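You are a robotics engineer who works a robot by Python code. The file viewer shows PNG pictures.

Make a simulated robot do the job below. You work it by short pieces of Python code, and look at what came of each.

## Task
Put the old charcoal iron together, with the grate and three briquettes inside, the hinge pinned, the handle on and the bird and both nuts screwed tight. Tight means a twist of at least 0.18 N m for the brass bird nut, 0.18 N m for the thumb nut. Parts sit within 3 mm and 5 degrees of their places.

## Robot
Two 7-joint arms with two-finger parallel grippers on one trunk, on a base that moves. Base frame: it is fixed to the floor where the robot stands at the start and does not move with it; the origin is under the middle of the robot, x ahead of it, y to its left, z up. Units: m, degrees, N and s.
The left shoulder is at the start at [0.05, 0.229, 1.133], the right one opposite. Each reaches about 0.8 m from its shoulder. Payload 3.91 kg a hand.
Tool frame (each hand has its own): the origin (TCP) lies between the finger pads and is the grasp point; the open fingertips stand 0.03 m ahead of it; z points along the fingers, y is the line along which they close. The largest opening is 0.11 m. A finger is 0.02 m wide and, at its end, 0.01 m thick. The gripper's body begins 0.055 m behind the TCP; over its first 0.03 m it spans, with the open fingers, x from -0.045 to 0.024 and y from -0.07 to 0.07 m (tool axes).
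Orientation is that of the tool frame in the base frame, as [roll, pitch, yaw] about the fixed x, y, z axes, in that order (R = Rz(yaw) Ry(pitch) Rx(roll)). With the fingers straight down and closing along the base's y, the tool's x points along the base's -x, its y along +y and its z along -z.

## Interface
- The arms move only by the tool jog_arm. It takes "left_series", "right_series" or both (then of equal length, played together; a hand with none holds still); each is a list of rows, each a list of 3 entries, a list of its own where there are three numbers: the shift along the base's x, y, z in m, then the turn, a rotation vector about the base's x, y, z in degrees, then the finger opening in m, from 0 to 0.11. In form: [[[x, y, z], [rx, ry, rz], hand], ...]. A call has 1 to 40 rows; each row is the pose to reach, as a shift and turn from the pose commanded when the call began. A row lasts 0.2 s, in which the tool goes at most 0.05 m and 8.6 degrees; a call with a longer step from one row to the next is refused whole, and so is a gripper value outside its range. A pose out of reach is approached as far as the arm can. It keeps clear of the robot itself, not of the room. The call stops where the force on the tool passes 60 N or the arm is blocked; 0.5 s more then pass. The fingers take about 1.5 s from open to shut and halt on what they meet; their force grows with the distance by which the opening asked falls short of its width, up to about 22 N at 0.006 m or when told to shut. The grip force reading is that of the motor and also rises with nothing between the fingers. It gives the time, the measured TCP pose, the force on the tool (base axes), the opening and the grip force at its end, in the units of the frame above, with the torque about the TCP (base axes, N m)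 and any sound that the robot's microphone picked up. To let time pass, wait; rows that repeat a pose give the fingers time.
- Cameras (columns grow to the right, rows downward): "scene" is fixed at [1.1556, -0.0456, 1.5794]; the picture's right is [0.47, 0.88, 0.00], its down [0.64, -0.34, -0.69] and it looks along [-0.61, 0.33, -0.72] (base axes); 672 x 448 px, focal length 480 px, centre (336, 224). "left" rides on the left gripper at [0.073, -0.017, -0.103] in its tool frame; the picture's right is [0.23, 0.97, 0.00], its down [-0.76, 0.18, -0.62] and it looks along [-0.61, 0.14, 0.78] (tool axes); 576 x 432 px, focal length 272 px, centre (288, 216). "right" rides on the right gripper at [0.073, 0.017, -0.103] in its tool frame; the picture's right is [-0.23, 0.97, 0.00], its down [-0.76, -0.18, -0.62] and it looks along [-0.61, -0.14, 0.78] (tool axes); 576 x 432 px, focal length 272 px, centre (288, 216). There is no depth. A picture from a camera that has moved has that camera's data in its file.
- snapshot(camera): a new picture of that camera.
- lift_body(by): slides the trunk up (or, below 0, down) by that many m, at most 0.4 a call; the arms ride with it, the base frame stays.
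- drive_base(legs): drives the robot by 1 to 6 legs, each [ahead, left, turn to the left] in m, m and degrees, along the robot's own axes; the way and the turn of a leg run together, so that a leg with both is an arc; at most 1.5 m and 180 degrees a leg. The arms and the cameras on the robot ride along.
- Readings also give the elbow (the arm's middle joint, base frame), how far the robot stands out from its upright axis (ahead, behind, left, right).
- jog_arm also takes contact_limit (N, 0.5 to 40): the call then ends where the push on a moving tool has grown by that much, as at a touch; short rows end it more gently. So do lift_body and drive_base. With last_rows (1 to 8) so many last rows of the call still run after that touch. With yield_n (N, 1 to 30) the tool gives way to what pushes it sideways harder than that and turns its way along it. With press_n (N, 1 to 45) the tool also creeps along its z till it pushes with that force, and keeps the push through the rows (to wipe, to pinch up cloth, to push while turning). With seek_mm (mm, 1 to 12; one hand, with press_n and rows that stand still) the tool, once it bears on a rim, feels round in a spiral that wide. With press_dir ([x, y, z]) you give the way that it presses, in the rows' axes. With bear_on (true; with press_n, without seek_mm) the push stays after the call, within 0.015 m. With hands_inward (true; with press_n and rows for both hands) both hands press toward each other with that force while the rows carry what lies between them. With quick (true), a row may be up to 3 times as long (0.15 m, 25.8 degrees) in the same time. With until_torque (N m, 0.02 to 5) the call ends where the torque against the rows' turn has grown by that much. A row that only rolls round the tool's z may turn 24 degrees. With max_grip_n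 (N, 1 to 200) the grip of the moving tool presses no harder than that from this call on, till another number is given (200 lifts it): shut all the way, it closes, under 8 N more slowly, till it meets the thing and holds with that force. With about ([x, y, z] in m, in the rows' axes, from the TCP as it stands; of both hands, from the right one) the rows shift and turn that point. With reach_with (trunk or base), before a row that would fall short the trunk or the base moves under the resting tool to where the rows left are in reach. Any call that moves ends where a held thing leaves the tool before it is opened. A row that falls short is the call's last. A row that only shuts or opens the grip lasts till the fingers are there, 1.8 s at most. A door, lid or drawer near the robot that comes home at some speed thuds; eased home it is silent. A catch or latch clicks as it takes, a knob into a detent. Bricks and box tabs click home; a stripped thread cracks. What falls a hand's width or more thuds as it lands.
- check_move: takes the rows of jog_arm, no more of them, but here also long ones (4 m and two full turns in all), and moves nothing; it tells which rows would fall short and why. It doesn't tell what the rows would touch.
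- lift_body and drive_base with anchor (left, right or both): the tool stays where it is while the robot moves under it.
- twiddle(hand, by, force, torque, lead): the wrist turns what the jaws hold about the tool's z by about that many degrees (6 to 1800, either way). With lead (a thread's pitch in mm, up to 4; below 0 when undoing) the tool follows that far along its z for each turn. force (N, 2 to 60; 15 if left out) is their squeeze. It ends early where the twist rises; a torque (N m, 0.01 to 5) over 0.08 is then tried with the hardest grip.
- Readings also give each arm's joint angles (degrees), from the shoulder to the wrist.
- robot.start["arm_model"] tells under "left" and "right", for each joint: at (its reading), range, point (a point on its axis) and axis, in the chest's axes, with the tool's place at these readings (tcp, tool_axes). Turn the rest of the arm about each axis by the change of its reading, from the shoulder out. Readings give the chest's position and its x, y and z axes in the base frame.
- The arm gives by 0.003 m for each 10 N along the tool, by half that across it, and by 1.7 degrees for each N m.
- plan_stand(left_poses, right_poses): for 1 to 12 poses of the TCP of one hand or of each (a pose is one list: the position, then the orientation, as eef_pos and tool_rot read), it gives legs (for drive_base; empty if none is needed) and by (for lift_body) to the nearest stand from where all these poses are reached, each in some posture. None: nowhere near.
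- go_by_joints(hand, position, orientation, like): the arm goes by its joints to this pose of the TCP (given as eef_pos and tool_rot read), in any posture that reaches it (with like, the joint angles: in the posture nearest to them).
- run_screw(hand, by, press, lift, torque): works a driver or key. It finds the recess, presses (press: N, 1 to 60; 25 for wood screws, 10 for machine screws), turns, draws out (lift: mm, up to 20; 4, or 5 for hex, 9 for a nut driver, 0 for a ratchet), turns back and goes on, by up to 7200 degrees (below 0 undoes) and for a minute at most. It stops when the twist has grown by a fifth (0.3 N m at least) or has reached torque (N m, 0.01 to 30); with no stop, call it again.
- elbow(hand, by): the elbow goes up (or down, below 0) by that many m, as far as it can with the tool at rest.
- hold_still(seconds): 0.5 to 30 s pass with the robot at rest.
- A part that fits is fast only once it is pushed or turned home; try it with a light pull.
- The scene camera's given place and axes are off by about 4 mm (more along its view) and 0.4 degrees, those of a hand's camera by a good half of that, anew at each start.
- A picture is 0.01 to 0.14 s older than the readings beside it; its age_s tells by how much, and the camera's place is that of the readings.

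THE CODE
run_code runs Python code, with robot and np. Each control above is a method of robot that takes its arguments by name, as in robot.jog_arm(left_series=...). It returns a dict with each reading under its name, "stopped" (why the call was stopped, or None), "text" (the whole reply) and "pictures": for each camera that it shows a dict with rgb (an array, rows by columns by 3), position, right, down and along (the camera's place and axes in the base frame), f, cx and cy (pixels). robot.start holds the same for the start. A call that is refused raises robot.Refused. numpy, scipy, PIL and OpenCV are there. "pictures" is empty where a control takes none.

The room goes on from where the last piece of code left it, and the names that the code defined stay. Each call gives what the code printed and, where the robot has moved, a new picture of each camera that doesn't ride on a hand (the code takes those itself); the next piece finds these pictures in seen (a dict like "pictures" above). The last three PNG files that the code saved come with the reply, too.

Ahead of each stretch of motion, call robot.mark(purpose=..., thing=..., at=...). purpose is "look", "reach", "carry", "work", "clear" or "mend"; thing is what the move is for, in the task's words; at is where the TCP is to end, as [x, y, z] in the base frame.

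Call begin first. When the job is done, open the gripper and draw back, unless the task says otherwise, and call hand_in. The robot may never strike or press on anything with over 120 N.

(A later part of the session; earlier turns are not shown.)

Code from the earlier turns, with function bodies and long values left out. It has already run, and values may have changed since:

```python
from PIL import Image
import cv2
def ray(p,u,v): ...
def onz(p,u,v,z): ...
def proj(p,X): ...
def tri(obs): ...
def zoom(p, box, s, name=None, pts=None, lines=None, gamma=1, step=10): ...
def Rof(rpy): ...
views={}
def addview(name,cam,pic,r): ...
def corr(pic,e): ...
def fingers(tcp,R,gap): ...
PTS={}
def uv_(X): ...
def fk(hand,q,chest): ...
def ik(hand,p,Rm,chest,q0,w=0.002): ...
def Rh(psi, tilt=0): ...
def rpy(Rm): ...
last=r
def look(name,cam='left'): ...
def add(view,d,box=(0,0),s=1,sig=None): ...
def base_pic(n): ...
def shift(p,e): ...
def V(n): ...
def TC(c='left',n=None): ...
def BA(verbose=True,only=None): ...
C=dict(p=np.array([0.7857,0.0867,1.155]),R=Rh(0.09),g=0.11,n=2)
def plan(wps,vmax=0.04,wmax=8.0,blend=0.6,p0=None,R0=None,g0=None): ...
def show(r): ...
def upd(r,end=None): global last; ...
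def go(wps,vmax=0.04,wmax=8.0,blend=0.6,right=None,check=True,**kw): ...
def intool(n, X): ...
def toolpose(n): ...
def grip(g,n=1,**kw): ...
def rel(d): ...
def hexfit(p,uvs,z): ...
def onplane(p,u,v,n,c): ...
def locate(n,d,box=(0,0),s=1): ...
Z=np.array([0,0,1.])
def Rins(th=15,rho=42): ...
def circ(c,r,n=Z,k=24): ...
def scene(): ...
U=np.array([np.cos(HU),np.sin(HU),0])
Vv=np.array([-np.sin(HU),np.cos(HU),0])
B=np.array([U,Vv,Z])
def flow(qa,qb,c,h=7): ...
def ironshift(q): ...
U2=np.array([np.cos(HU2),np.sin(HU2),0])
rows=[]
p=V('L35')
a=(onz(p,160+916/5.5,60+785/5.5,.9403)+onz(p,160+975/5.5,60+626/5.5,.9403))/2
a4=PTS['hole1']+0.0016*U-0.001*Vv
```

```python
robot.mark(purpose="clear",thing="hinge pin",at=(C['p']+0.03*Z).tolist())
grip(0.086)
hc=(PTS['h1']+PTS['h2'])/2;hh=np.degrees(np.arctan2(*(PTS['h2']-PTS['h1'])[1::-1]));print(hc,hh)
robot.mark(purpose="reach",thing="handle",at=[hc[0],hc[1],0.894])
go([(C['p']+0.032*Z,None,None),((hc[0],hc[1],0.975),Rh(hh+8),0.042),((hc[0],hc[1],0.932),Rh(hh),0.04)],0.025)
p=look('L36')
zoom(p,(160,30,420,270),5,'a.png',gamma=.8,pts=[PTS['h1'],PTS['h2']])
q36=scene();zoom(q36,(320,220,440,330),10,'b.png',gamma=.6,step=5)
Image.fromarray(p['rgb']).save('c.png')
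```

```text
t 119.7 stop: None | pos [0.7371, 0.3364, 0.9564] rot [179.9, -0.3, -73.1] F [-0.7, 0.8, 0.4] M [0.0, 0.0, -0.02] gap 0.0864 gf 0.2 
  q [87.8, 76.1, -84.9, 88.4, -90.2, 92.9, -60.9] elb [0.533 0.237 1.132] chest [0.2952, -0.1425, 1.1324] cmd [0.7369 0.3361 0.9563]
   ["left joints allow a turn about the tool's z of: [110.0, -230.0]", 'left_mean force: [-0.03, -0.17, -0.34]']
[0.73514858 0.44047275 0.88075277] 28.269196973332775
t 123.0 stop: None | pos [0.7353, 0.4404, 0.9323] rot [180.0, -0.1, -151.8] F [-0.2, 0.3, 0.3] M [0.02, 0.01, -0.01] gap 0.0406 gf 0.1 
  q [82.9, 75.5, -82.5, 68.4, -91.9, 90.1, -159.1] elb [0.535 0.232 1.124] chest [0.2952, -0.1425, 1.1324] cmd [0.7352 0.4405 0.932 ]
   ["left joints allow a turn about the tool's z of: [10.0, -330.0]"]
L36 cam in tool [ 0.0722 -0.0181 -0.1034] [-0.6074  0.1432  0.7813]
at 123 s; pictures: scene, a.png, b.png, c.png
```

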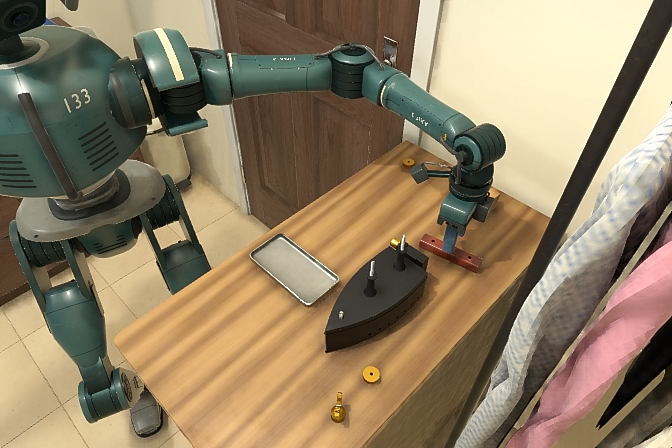

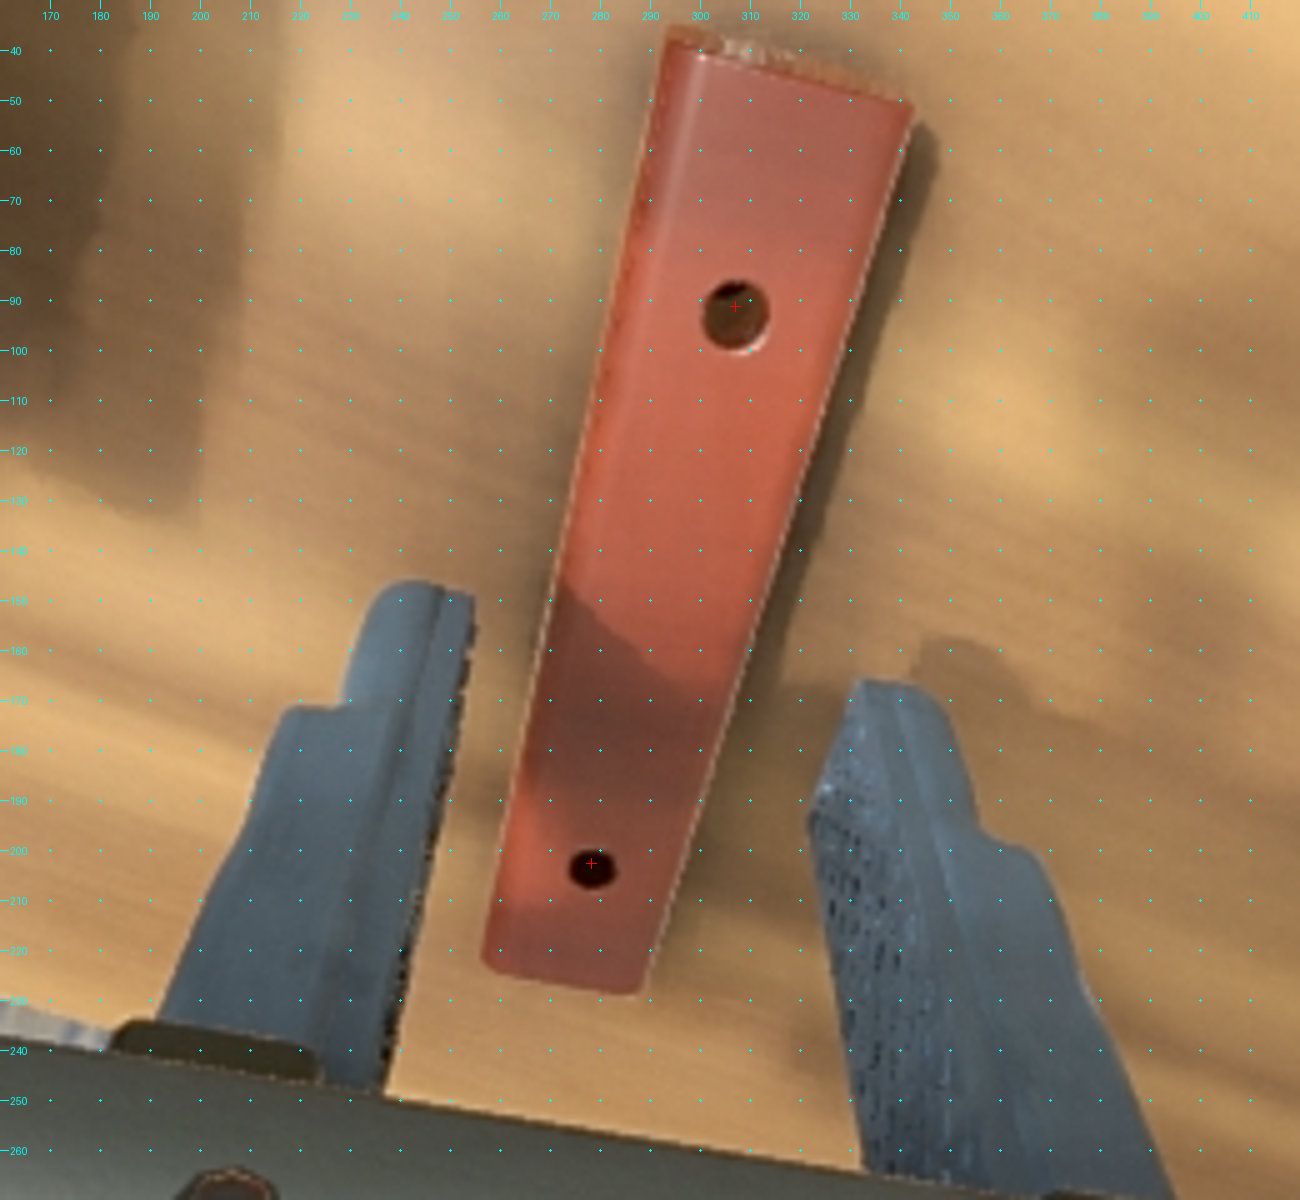

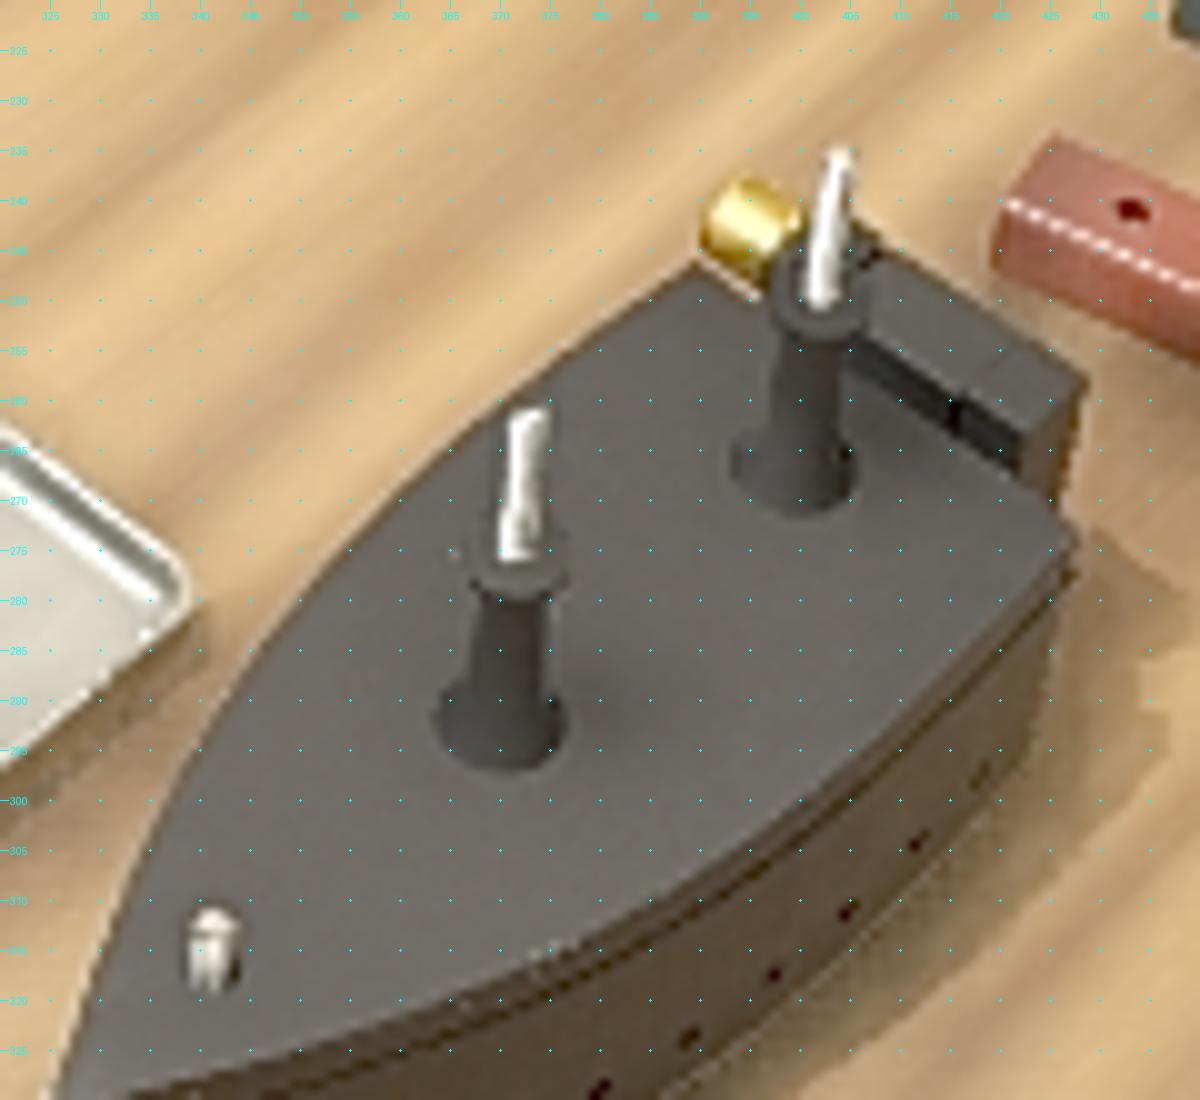

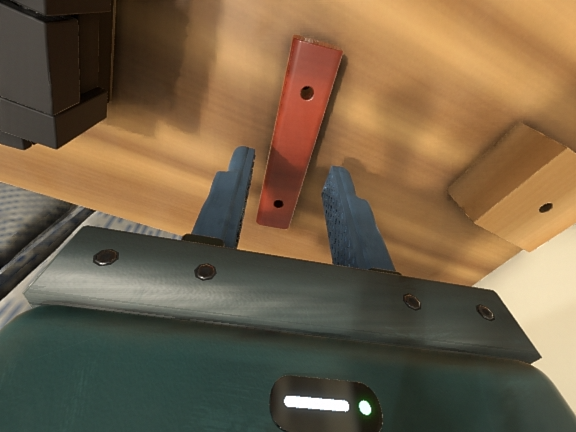

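```python
locate('L36',dict(h1=(736,317),h2=(592,869)),(160,30),5)
p=V('L36')
for nm,(x,y) in dict(e1=(800,83),e2=(565,986)).items():print(nm,intool('L36',onz(p,160+x/5,30+y/5,.8807)).round(4))
print(intool('L36',PTS['h1']),intool('L36',PTS['h2']))
CR,e=tri([(V('L34'),160+674/5.5,40+385/5.5),(V('L35'),160+735/5.5,60+434/5.5),(q36,402,249.9)]);print('rear collar',CR,e)
TR,e=tri([(V('L34'),160+668/5.5,40+585/5.5),(V('L35'),160+752/5.5,60+762/5.5),(q36,404.1,235.8)]);print('rear top',TR,e)
CF=onz(q36,371.6,275.2,CR[2]);print('front collar',CF,onz(q36,372.9,261.8,TR[2]),np.linalg.norm(CF-CR),np.degrees(np.arctan2(*(CR-CF)[1::-1])),np.degrees(np.arctan2(*(CR-PTS['stt'])[1::-1])))
ironshift(q36)
d=intool('L36',hc)
go([(rel([d[0],d[1],d[2]-0.0135]),None,0.036)],vmax=0.02)
r=grip(0.0,2)
p=look('L37')
zoom(p,(160,20,420,270),5,'a.png',gamma=.8,pts=[PTS['h1'],PTS['h2']])
```

```text
locate [-0.7 -0.7 -0.1] [-0.1 -0.1  0.1  0.1] [0.7352 0.4396 0.9325] [ 1.7992e+02 -6.0000e-02 -1.5165e+02]
e1 [0.0591 0.0012 0.0518]
e2 [-0.0602  0.001   0.0517]
[0.03713646 0.00074439 0.05170735] [-0.03801534  0.00063558  0.05169545]
rear collar [0.7556926  0.3020199  0.97538603] [array([-0.1,  0.6]), array([-0.2, -0.7]), array([-0.1, -0. ])]
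rear top [0.75561102 0.30183875 1.00982962] [array([-0.,  0.]), array([ 0.1, -0.3]), array([ 0., -0.])]
front collar [0.77691711 0.23064242 0.97538603] [0.77777761 0.22997001 1.00982962] 0.07446626641952203 106.56014944980069 106.56379735216535
tipbot [ 0.995  0.2   -0.4  ] [-0.3  0.7 -0. ]
lug2_b [0.983 0.7   0.5  ] [ 1.5 -0.1  0. ]
t 124.2 stop: None | pos [0.7345, 0.4417, 0.8937] rot [179.9, -0.1, -151.7] F [-0.4, -1.6, 0.5] M [0.04, 0.01, 0.03] gap 0.0375 gf 0.1 
  q [78.2, 75.0, -83.7, 67.4, -90.9, 84.3, -159.5] elb [0.533 0.232 1.113] chest [0.2952, -0.1425, 1.1324] cmd [0.7351 0.4413 0.8938]
   ["left joints allow a turn about the tool's z of: [10.0, -330.0]"]
t 125.2 stop: None | pos [0.7347, 0.4415, 0.8937] rot [179.8, -0.1, -151.8] F [0.9, -0.9, 0.1] M [-0.02, -0.01, -0.02] gap 0.025 gf 21.9 
  q [78.2, 75.0, -83.7, 67.5, -90.9, 84.2, -159.5] elb [0.533 0.232 1.113] chest [0.2952, -0.1425, 1.1324] cmd [0.735  0.4414 0.8938]
   ["left joints allow a turn about the tool's z of: [10.0, -330.0]", 'left_mean force: [-0.13, -0.09, 0.01]']
L37 cam in tool [ 0.0735 -0.0175 -0.1022] [-0.6067  0.1407  0.7824]
at 125 s; pictures: scene, a.png
```

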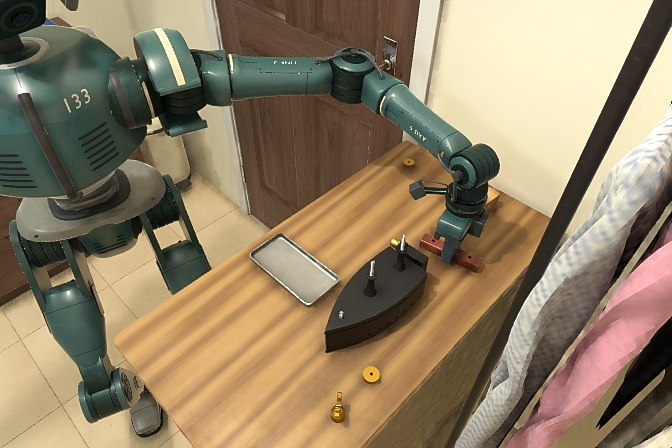

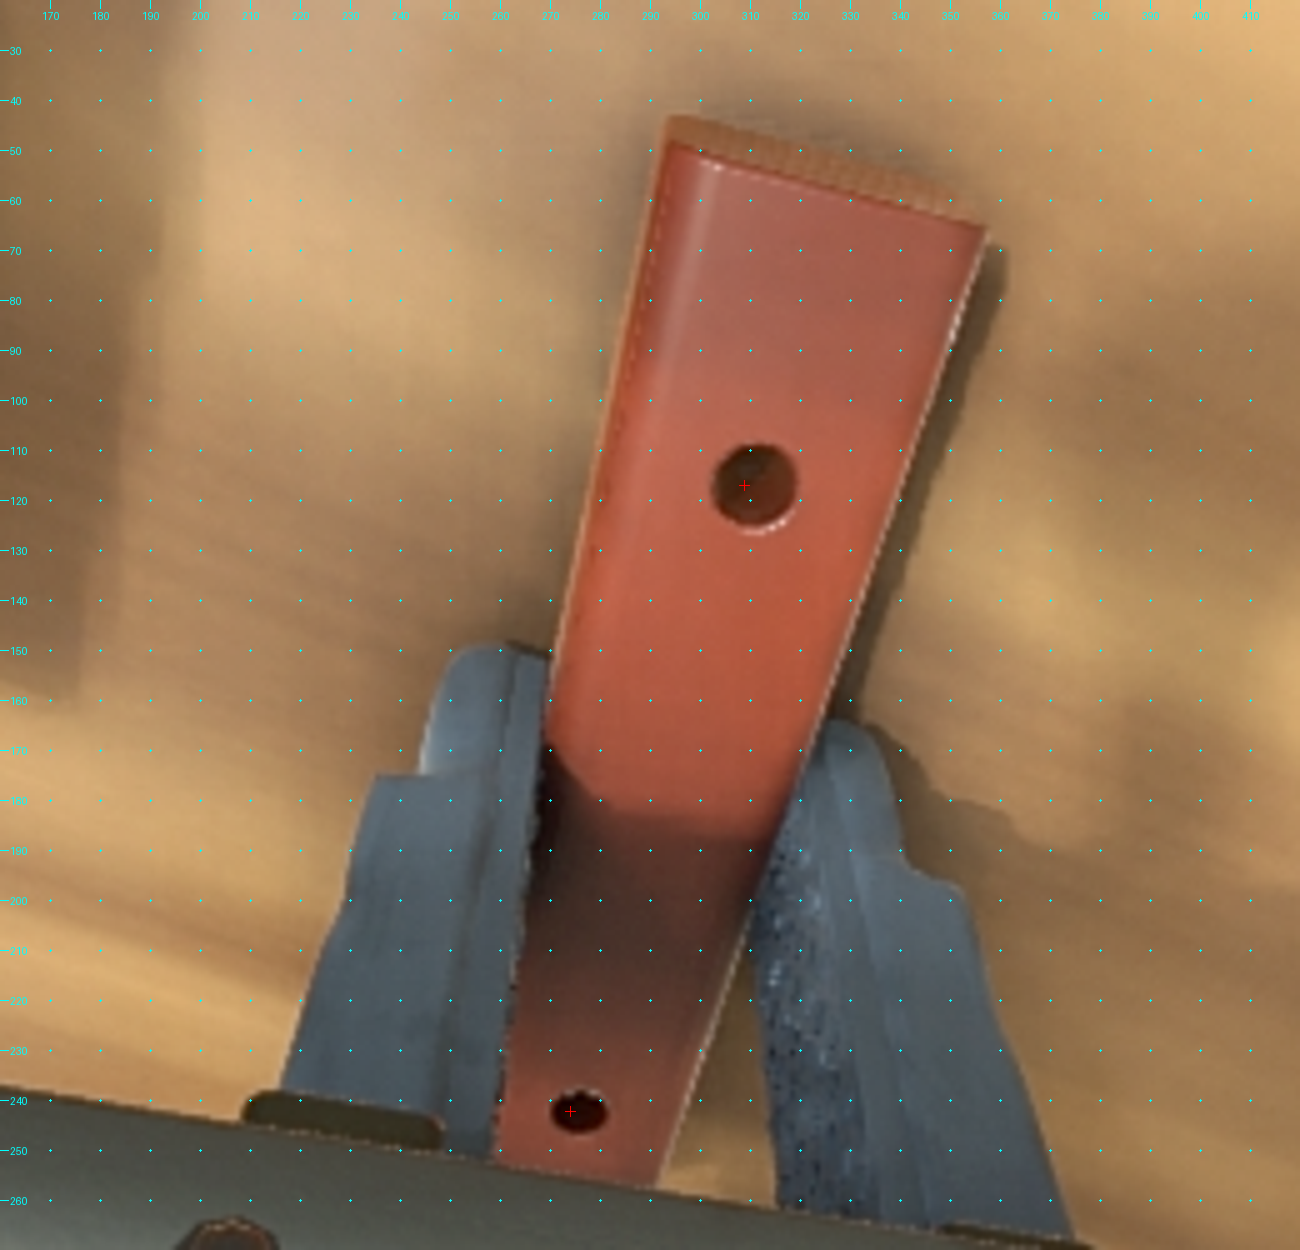

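```python
hA=onz(TC(),160+755/5,20+488/5,0.0128);hB=onz(TC(),160+579/5,20+1113/5,0.0128);print(hA,hB)
sm=np.array([0.7664,0.2661,1.054]);Rt=Rh(106.56);off=(hA+hB)/2*[1,1,0]
tgt=sm-Rt@off
robot.mark(purpose="carry",thing="handle",at=[tgt[0],tgt[1],1.01])
go([(C['p']+[0,0,0.06],Rh(35),None),((0.748,0.385,1.06),Rh(85),None),(tgt+[0,0,0.008],Rt,None),(tgt,None,None)],0.03)
p=look('L38')
zoom(p,(160,0,420,270),5,'a.png',gamma=.7,pts=[CR,CF,TR])
q38=scene();zoom(q38,(340,180,450,300),10,'b.png',gamma=.7,step=5)
```

```text
[0.03727177 0.000285   0.0128    ] [-0.0381475   0.00020197  0.0128    ]
t 128.6 stop: None | pos [0.7675, 0.2673, 1.0529] rot [179.5, -0.3, -73.4] F [-0.2, -0.1, -0.2] M [0.04, 0.0, -0.01] gap 0.025 gf 21.9 
  q [96.8, 64.3, -79.3, 85.9, -87.6, 107.2, -51.2] elb [0.577 0.194 1.156] chest [0.2957, -0.142, 1.1323] cmd [0.7669 0.266  1.0538]
   ["left joints allow a turn about the tool's z of: [120.0, -220.0]"]
L38 cam in tool [ 0.0728 -0.017  -0.103 ] [-0.606   0.1427  0.7825]
at 129 s; pictures: scene, a.png, b.png
```

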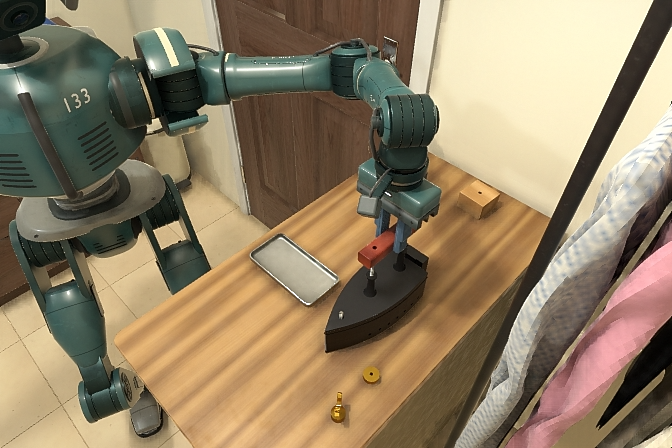

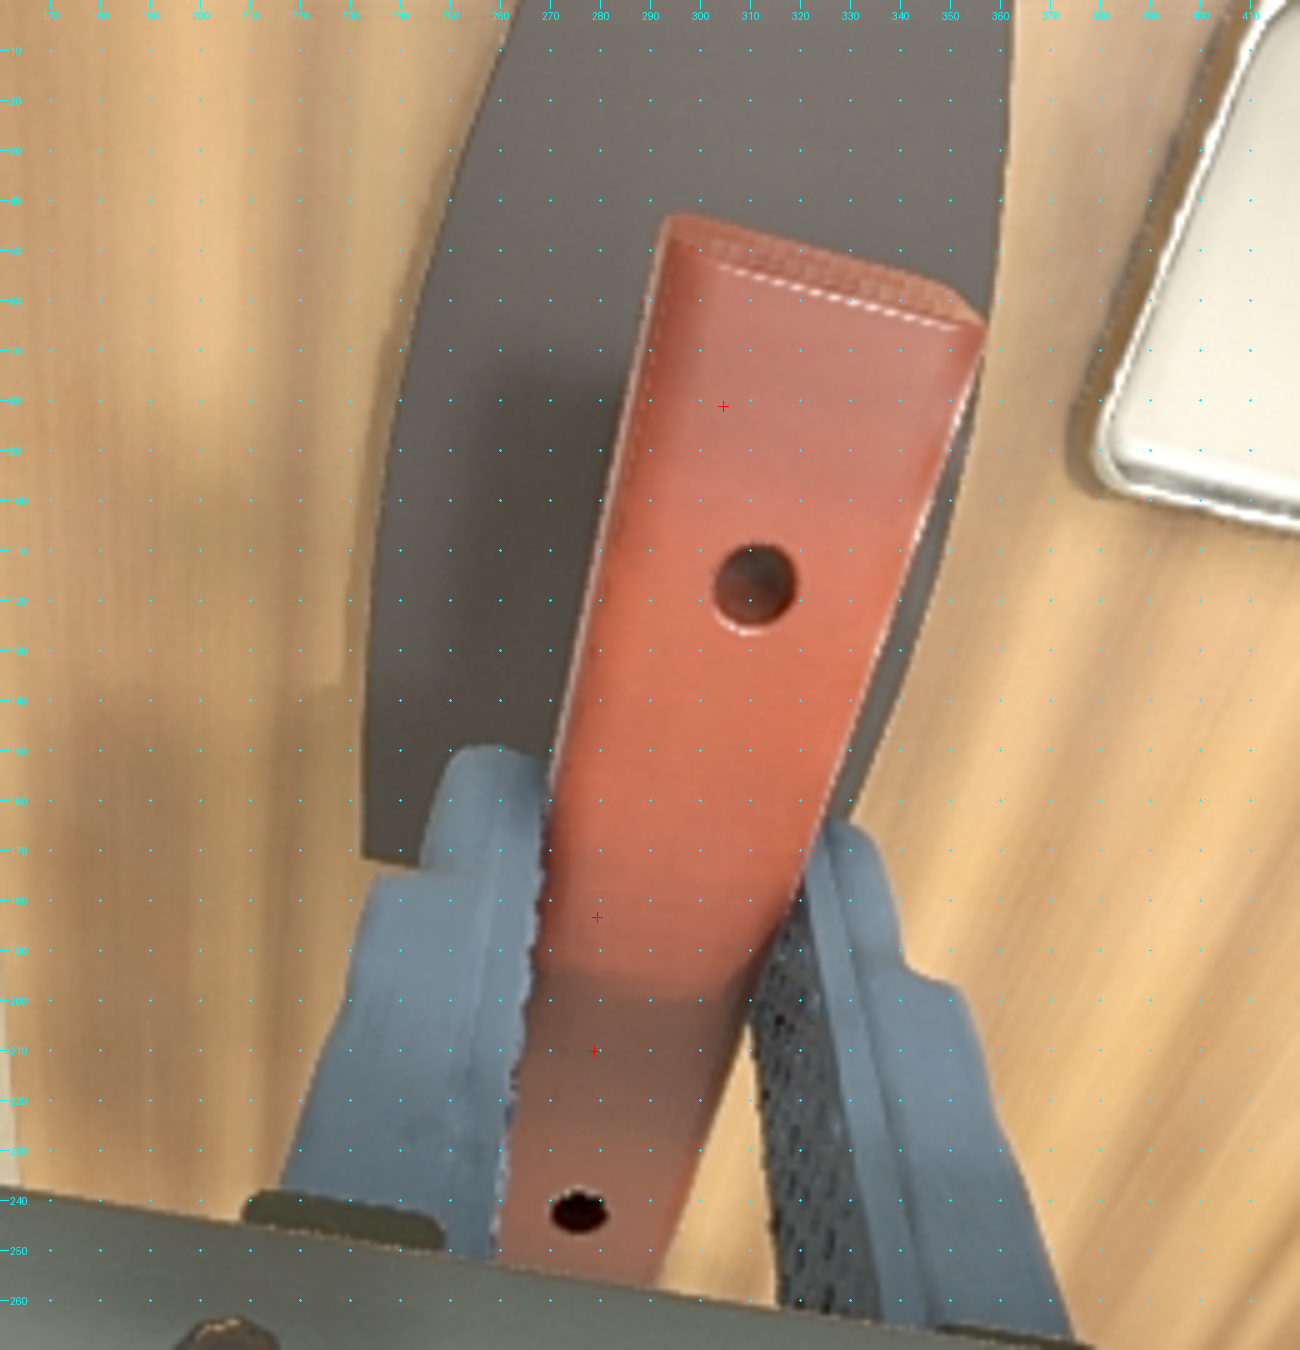

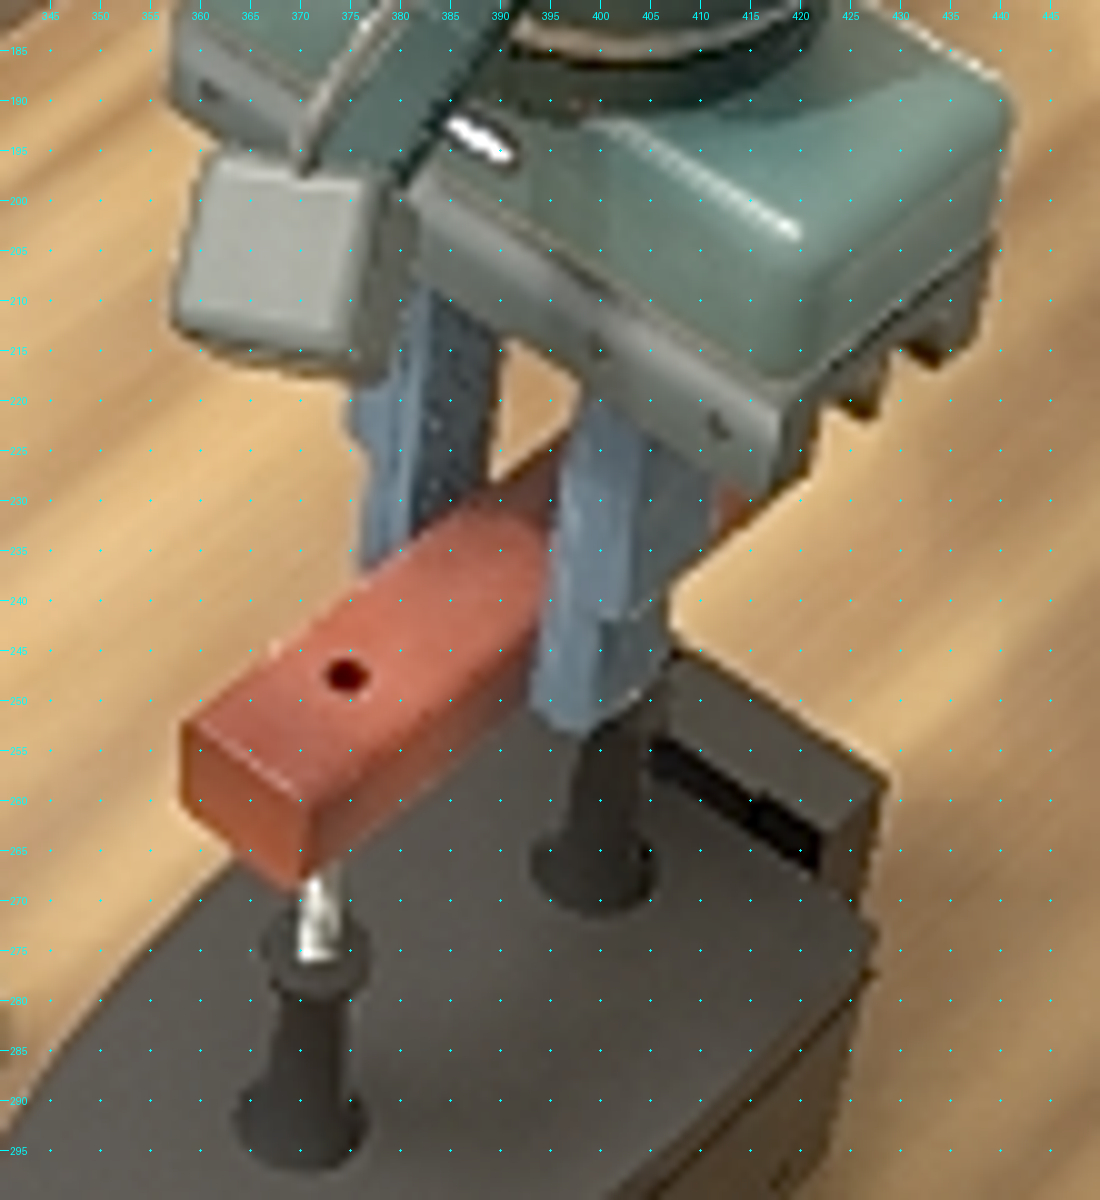

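```python
PTS['C2']=(onz(V('L35'),160+192/5.5,60+387/5.5,.9288)+onz(V('L34'),160+223/5.5,40+389/5.5,.9288))/2
locate('L38',dict(C2=(363,858)),(160,0),5)
p=V('L38');g=cv2.cvtColor(p['rgb'],cv2.COLOR_RGB2GRAY).astype(float)
def edge(row,c0,c1):
    s=g[row,c0:c1];m=(s[:2].mean()+s[-2:].mean())/2;i=np.where(np.diff(np.sign(s-m)))[0][0];return c0+i+.5+(m-s[i])/(s[i+1]-s[i])
Le=[intool('L38',onz(p,edge(r_,c-5,c+6),r_+.5,.9288)) for r_,c in[(2,262),(10,260),(20,256),(30,252),(50,246),(100,237),(120,235),(140,233)]]
Re=[intool('L38',onz(p,edge(r_,c-4,c+5),r_+.5,.9288)) for r_,c in[(20,362),(30,362),(40,361),(50,360),(130,343),(140,340),(150,336)]]
print(np.round(Le,4),np.round(Re,4))
tp,Rm=toolpose('L38');X=tp+Rm@hA;print(X,onz(q38,374.6,247.5,X[2]))
TF=TR-0.075*np.array([np.cos(np.radians(106.56)),np.sin(np.radians(106.56)),0]);print(TF)
print(intool('L38',TF)-hA,intool('L38',TR)-hB)
```

```text
locate [1.8 0.6 0.2] [-0.3 -0. ] [0.7692 0.2679 1.0531] [179.47  -0.35 -73.28]
[[ 0.0677 -0.0344  0.1244]
 [ 0.0631 -0.0357  0.1243]
 [ 0.0572 -0.037   0.1243]
 [ 0.0508 -0.0398  0.1242]
 [ 0.0382 -0.0413  0.1241]
 [ 0.0023 -0.0444  0.1239]
 [-0.014  -0.0444  0.1238]
 [-0.0317 -0.0435  0.1237]] [[ 0.0734  0.0335  0.125 ]
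 [ 0.0681  0.0356  0.125 ]
 [ 0.0624  0.0371  0.125 ]
 [ 0.0565  0.0388  0.125 ]
 [-0.0021  0.0472  0.1247]
 [-0.0113  0.0471  0.1246]
 [-0.021   0.0468  0.1246]]
[0.77951075 0.23201787 1.04050034] [0.77630146 0.23154865 1.04050034]
[0.77698747 0.22994962 1.00982962]
[0.00106921 0.00272529 0.03070452] [0.00149013 0.00260877 0.03024812]
at 129 s; pictures: none, as the robot has not moved
```

```python
p1=rel([0.0011,0.0012,0.005])
r=go([(p1,None,None),(p1+[0,0,-0.045],None,None)],vmax=0.004,blend=0.3,contact_limit=5)
p=look('L39')
zoom(p,(160,0,420,270),4,'a.png',gamma=.7,pts=[TF,TR])
```

```text
t 130.3 stop: stopped in row 6 (left hand): the force on the tool changed by as much as was asked; the commanded pose now lies on the row's line, as far along as the tool got | pos [0.7665, 0.2647, 1.0424] rot [-180.0, 0.0, -73.3] F [0.1, 0.2, 1.0] M [0.01, -0.03, -0.01] gap 0.025 gf 22.5 
  q [95.6, 64.8, -79.5, 87.3, -88.2, 105.8, -50.5] elb [0.577 0.198 1.15 ] chest [0.2956, -0.1422, 1.1322] cmd [0.7665 0.2647 1.0424]
   ["left joints allow a turn about the tool's z of: [120.0, -220.0]", "stopped in row 6 (left hand): the force on the tool changed by as much as was asked; the commanded pose now lies on the row's line, as far along as the tool got"]
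L39 cam in tool [ 0.0717 -0.018  -0.1036] [-0.6086  0.1416  0.7807]
at 130 s; pictures: scene, a.png
```

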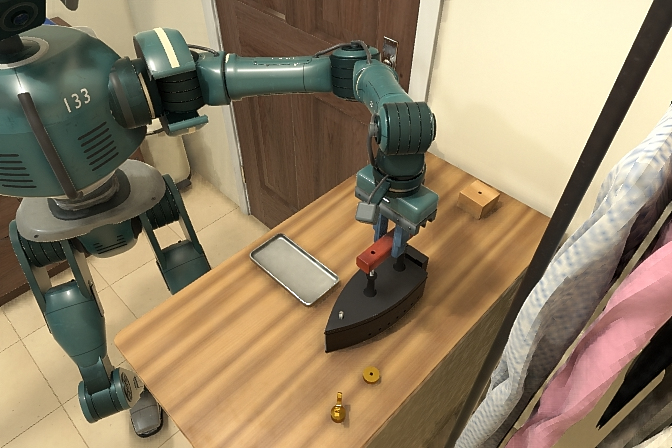

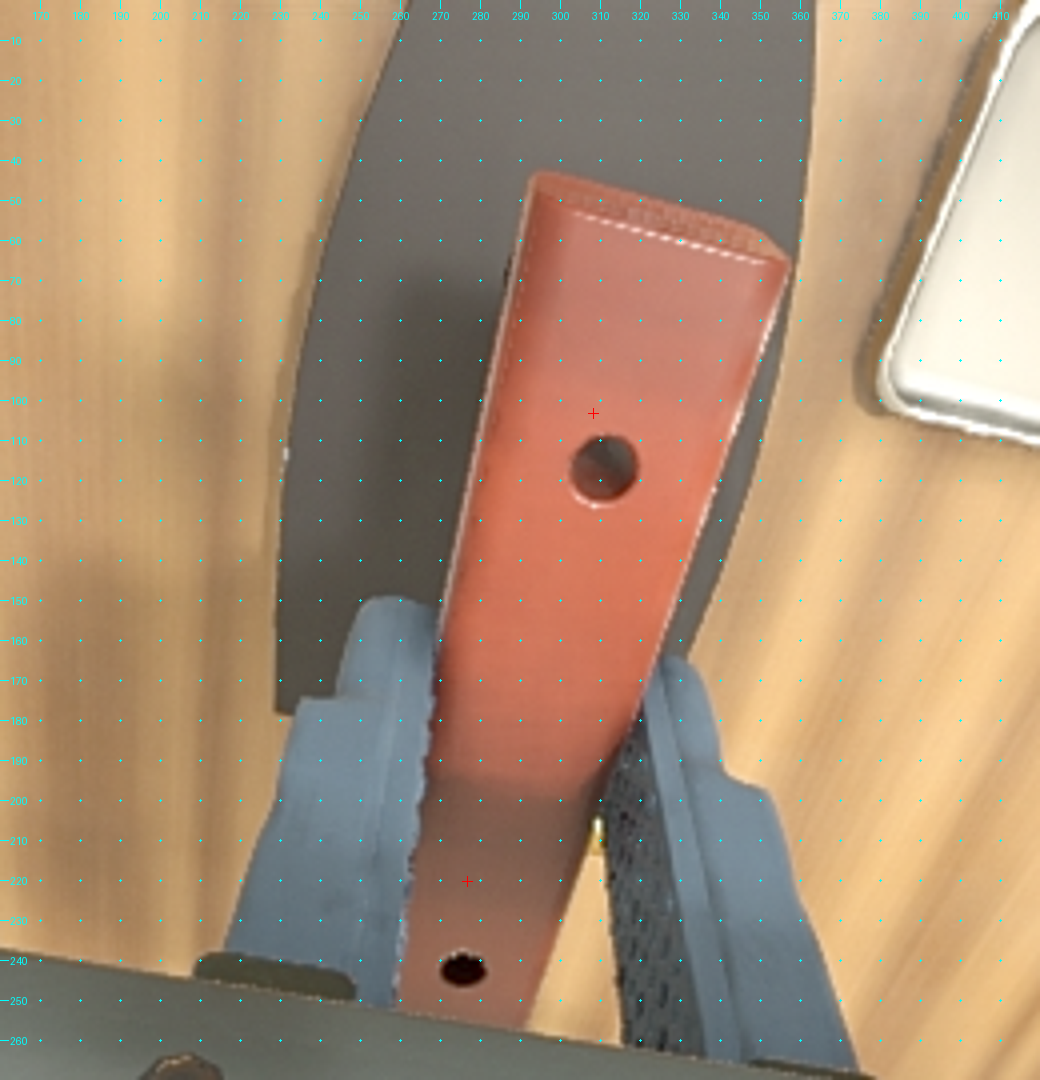

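```python
locate('L39',dict(C2=(275,711)),(160,0),4)
p=V('L39');g=cv2.cvtColor(p['rgb'],cv2.COLOR_RGB2GRAY).astype(float)
Le=[intool('L39',onz(p,edge(r_,c-5,c+6),r_+.5,.9288)) for r_,c in[(2,262),(10,258),(20,254),(30,250),(100,233),(120,231),(140,229)]]
Re=[intool('L39',onz(p,edge(r_,c-4,c+5),r_+.5,.9288)) for r_,c in[(20,363),(30,363),(40,362),(50,361),(130,345),(140,341),(150,338)]]
print(np.round(Le,4),np.round(Re,4))
print(intool('L39',TF)-hA,intool('L39',TR)-hB)
q39=scene();tp,Rm=toolpose('L39')
zoom(q39,(350,235,400,300),16,'b.png',gamma=.7,step=5,pts=[tp+Rm@hA,TF,TF-[0,0,.0344],TF+[0,0,.02]])
zoom(p,(270,45,340,135),12,'a.png',gamma=.6,step=5,lines=[circ(TF-[0,0,.0344],.0102),circ(TF*[1,1,0]+[0,0,.9288],.0108)])
zoom(V('L35'),(255,65,330,210),7,'c.png',gamma=.6,step=5,lines=[circ(CR,.0102),circ(TR*[1,1,0]+[0,0,.9288],.0108),circ(TR,.003)])
```

```text
locate [ 0.6 -0.5 -0.4] [-0.  -0.1] [0.7673 0.2651 1.0425] [ 1.7992e+02  1.0000e-01 -7.3310e+01]
[[ 0.0678 -0.0344  0.1135]
 [ 0.0634 -0.0356  0.1135]
 [ 0.0577 -0.0373  0.1135]
 [ 0.0518 -0.0393  0.1135]
 [ 0.005  -0.0455  0.1136]
 [-0.0107 -0.0456  0.1136]
 [-0.0278 -0.0453  0.1137]] [[ 0.0737  0.0321  0.1136]
 [ 0.0685  0.0337  0.1136]
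 [ 0.0632  0.0352  0.1136]
 [ 0.0576  0.0367  0.1136]
 [ 0.0019  0.0456  0.1138]
 [-0.0068  0.0457  0.1138]
 [-0.016   0.046   0.1138]]
[-0.0007225   0.0004425   0.01979267] [-0.00030293  0.00035968  0.01992548]
at 130 s; pictures: b.png, a.png, c.png
```

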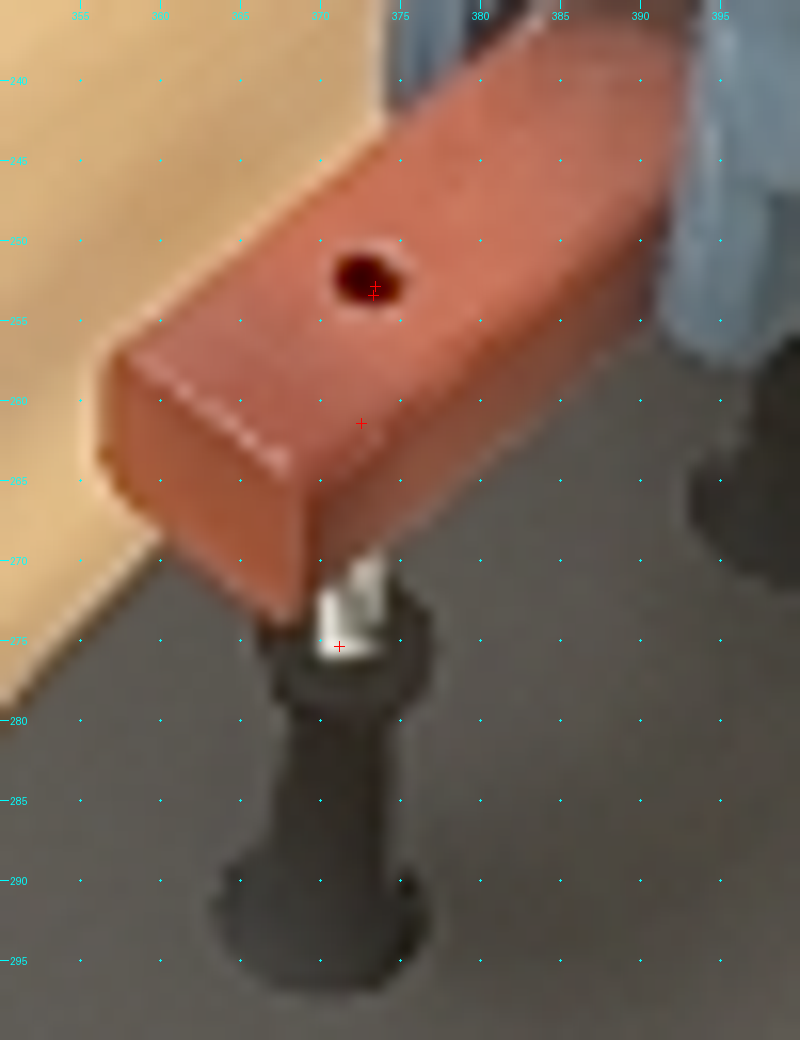

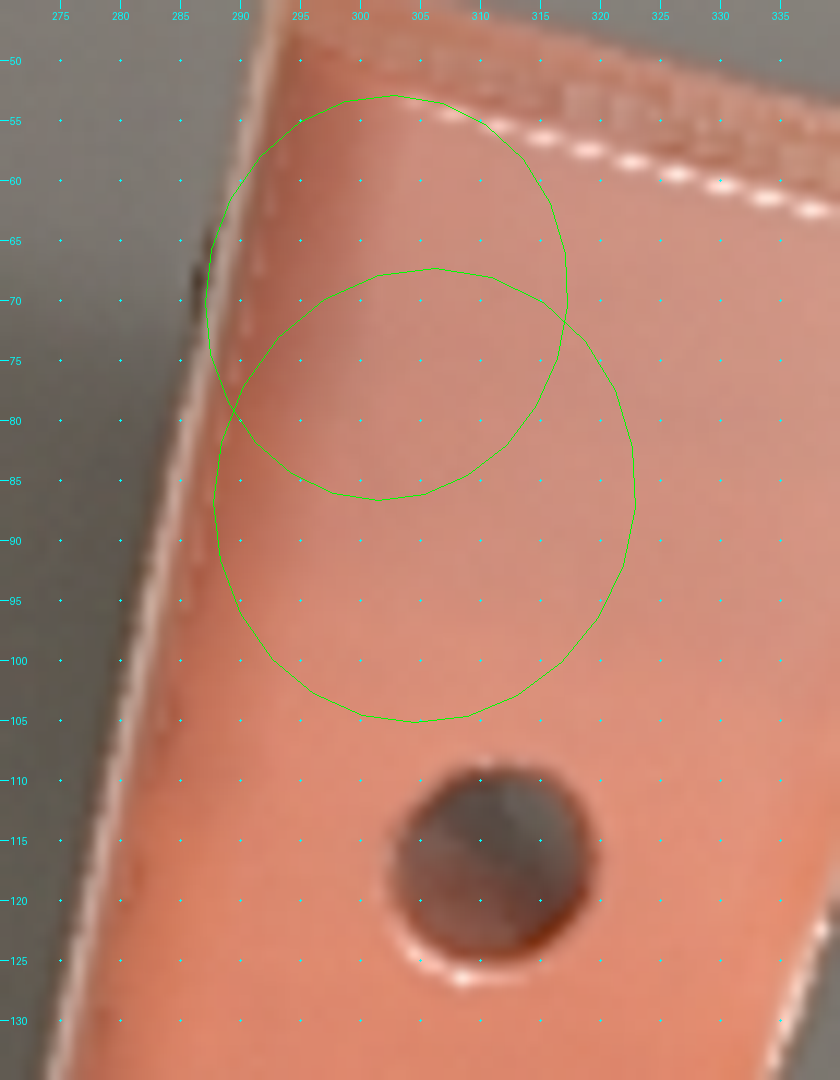

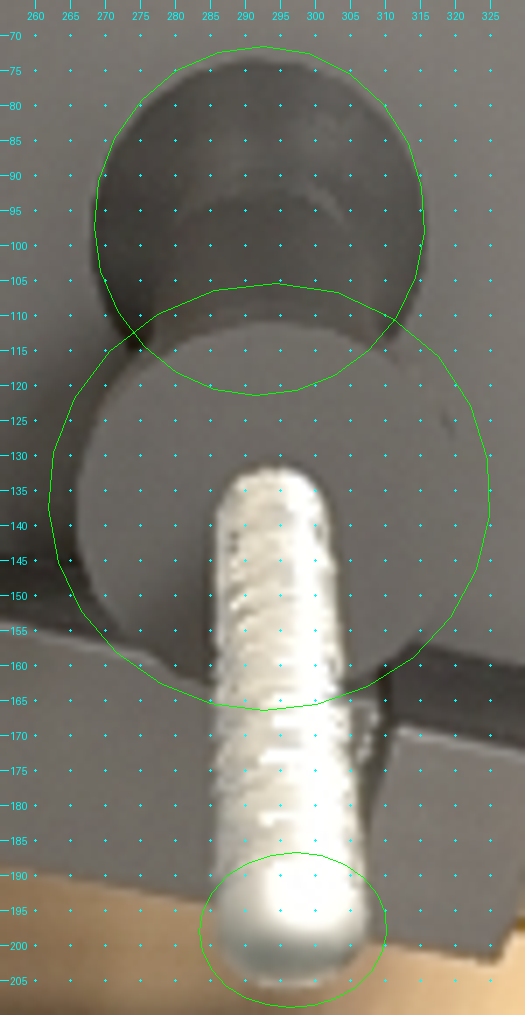

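```python
p1=rel([-0.0008,-0.0005,-0.0003])
rows=[[(p1-C['p']).tolist(),[0,0,0],0.0]]+[[(p1-C['p']+[0,0,-z]).tolist(),[0,0,0],0.0] for z in [0.001,0.003,0.006]+list(np.arange(0.01,0.0385,0.004))]
r=upd(robot.jog_arm(left_series=rows,contact_limit=7),(p1+[0,0,-0.038],C['R'],0.0))
p=look('L40')
zoom(p,(160,0,420,270),4,'a.png',gamma=.7,pts=[TF,TR])
```

```text
t 133.6 stop: stopped in row 12 (left hand): the force on the tool changed by as much as was asked; the commanded pose now lies on the row's line, as far along as the tool got | pos [0.7672, 0.2654, 1.0091] rot [-180.0, 0.1, -73.4] F [-0.2, 0.4, 0.6] M [0.04, 0.02, -0.01] gap 0.025 gf 21.8 
  q [91.7, 66.0, -80.3, 88.9, -89.5, 101.4, -50.5] elb [0.573 0.201 1.141] chest [0.2956, -0.1421, 1.1322] cmd [0.7672 0.2654 1.0091]
   ["left joints allow a turn about the tool's z of: [120.0, -220.0]", "stopped in row 12 (left hand): the force on the tool changed by as much as was asked; the commanded pose now lies on the row's line, as far along as the tool got"]
L40 cam in tool [ 0.0721 -0.0164 -0.1034] [-0.6071  0.1433  0.7816]
at 134 s; pictures: scene, a.png
```

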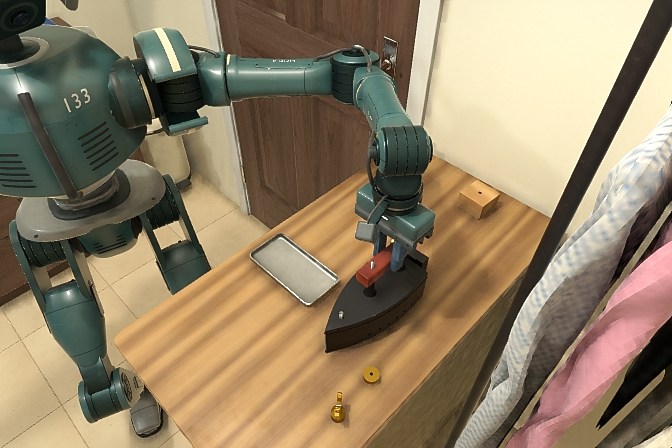

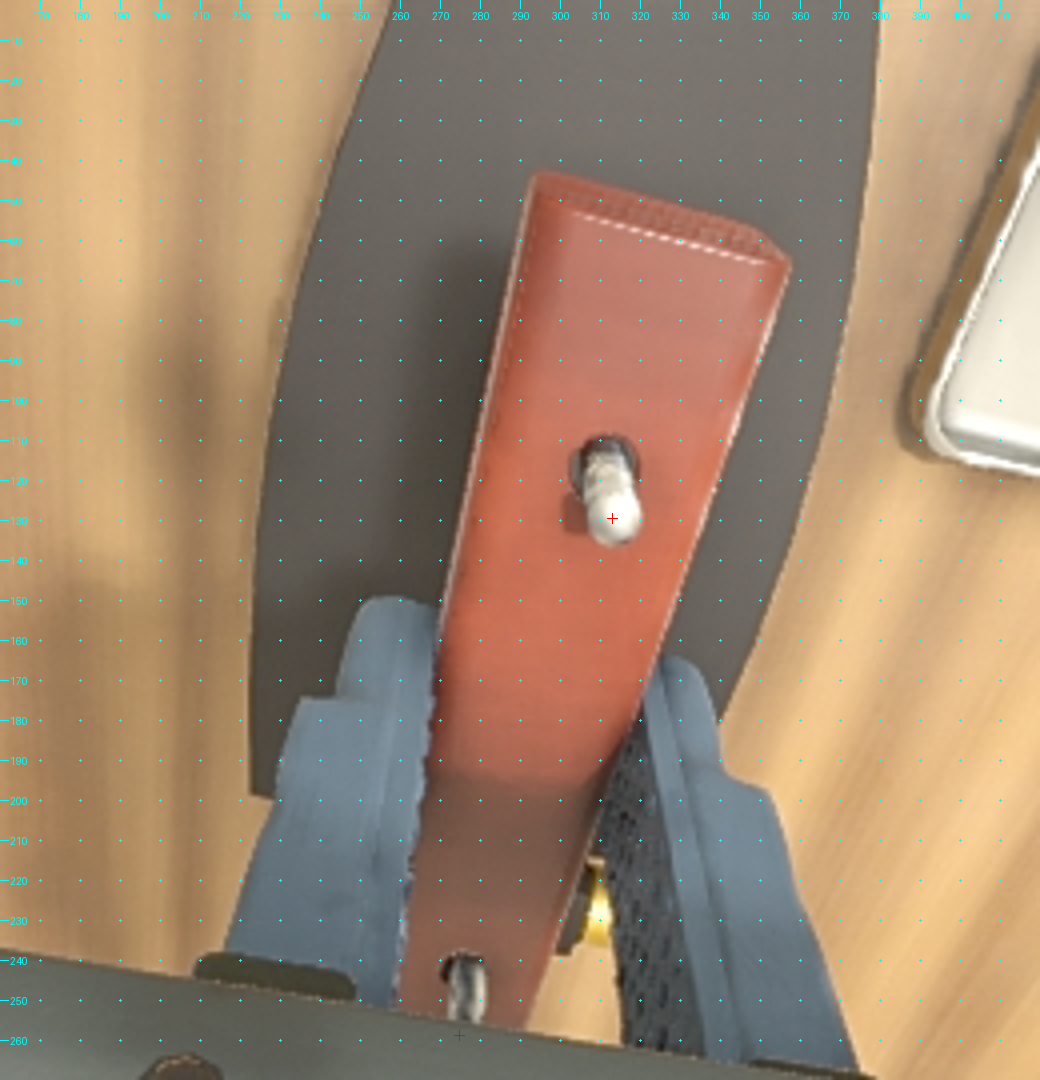

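```python
ZT=0.8585
def cyl(c,r,z0,z1): return [circ([c[0],c[1],z0],r),circ([c[0],c[1],z1],r)]
bc,e=tri([(V('scene'),338.3,413.0),(V('L24'),30+318/7,60+577/7),(V('L5'),103/2.6,20+402/2.6)]);print(bc,e)
bt,e=tri([(V('L1'),260+143/10,60+1147/10),(V('L24'),30+97/7,60+722/7)]);print(bt,e,proj(V('scene'),bt))
bt2,e=tri([(V('L1'),260+272/10,60+1030/10),(V('scene'),339.7,395.5)]);print(bt2,e)
print(np.degrees(np.arctan2(*(bt2-bt)[1::-1])))
hd=np.radians(149);ax=np.array([np.cos(hd),np.sin(hd),0]);nn=np.array([-ax[1],ax[0],0])
def rect(p,c,ax,off=0):
    s,z=np.meshgrid(np.linspace(-.03,.03,600),np.linspace(ZT+.065,ZT-.005,700))
    X=np.array([c[0],c[1],0])+off+s[...,None]*ax+z[...,None]*Z
    uv=proj(p,X.reshape(-1,3)).reshape(700,600,2).astype(np.float32)-.5
    im=cv2.remap(p['rgb'],uv[...,0],uv[...,1],cv2.INTER_CUBIC);im[50::100,::4]=0;im[::4,::100]=0;return im
Image.fromarray(np.hstack([rect(V('L1'),bc,ax,.003*nn),rect(V('R1'),bc,ax,.003*nn)])).save('a.png')
ims=[zoom(V('scene'),(320,385,360,430),10,lines=cyl(bc,.0105,ZT,bc[2])),zoom(V('L1'),(262,142,302,187),10,lines=cyl(bc,.0105,ZT,bc[2])),zoom(V('L24'),(35,125,100,170),10,lines=cyl(bc,.0105,ZT,bc[2]))]
Image.fromarray(np.hstack([np.array(i) for i in ims])).save('b.png')
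for n in views:
    if views[n]['cam']!='scene':
        uv=proj(V(n),bc+[0,0,.02])
        if 0<uv[0]<576 and 0<uv[1]<260 and (bc-V(n)['position'])@V(n)['along']>0:print(n,uv.round())
```

```text
[0.90582683 0.10216719 0.87006098] [array([0.1, 0.1]), array([ 1.1, -0.2]), array([-1.5,  0.2])]
[0.91496885 0.0954894  0.9057404 ] [array([0. , 0.1]), array([-0. , -0.2])] [337.58431968 410.69402267]
[0.89473958 0.11019842 0.89969847] [array([-0.1, -0. ]), array([ 0.1, -0. ])]
143.97849919180416
L1 [280. 165.]
R1 [447. 166.]
L4 [ 39. 177.]
L5 [ 20. 188.]
L11 [ 30. 197.]
L23 [ 67. 148.]
L24 [ 64. 151.]
L25 [ 61. 153.]
L26 [ 53. 161.]
L30 [368. 205.]
L31 [368. 213.]
L32 [373. 238.]
L33 [373. 234.]
at 134 s; pictures: a.png, b.png
```

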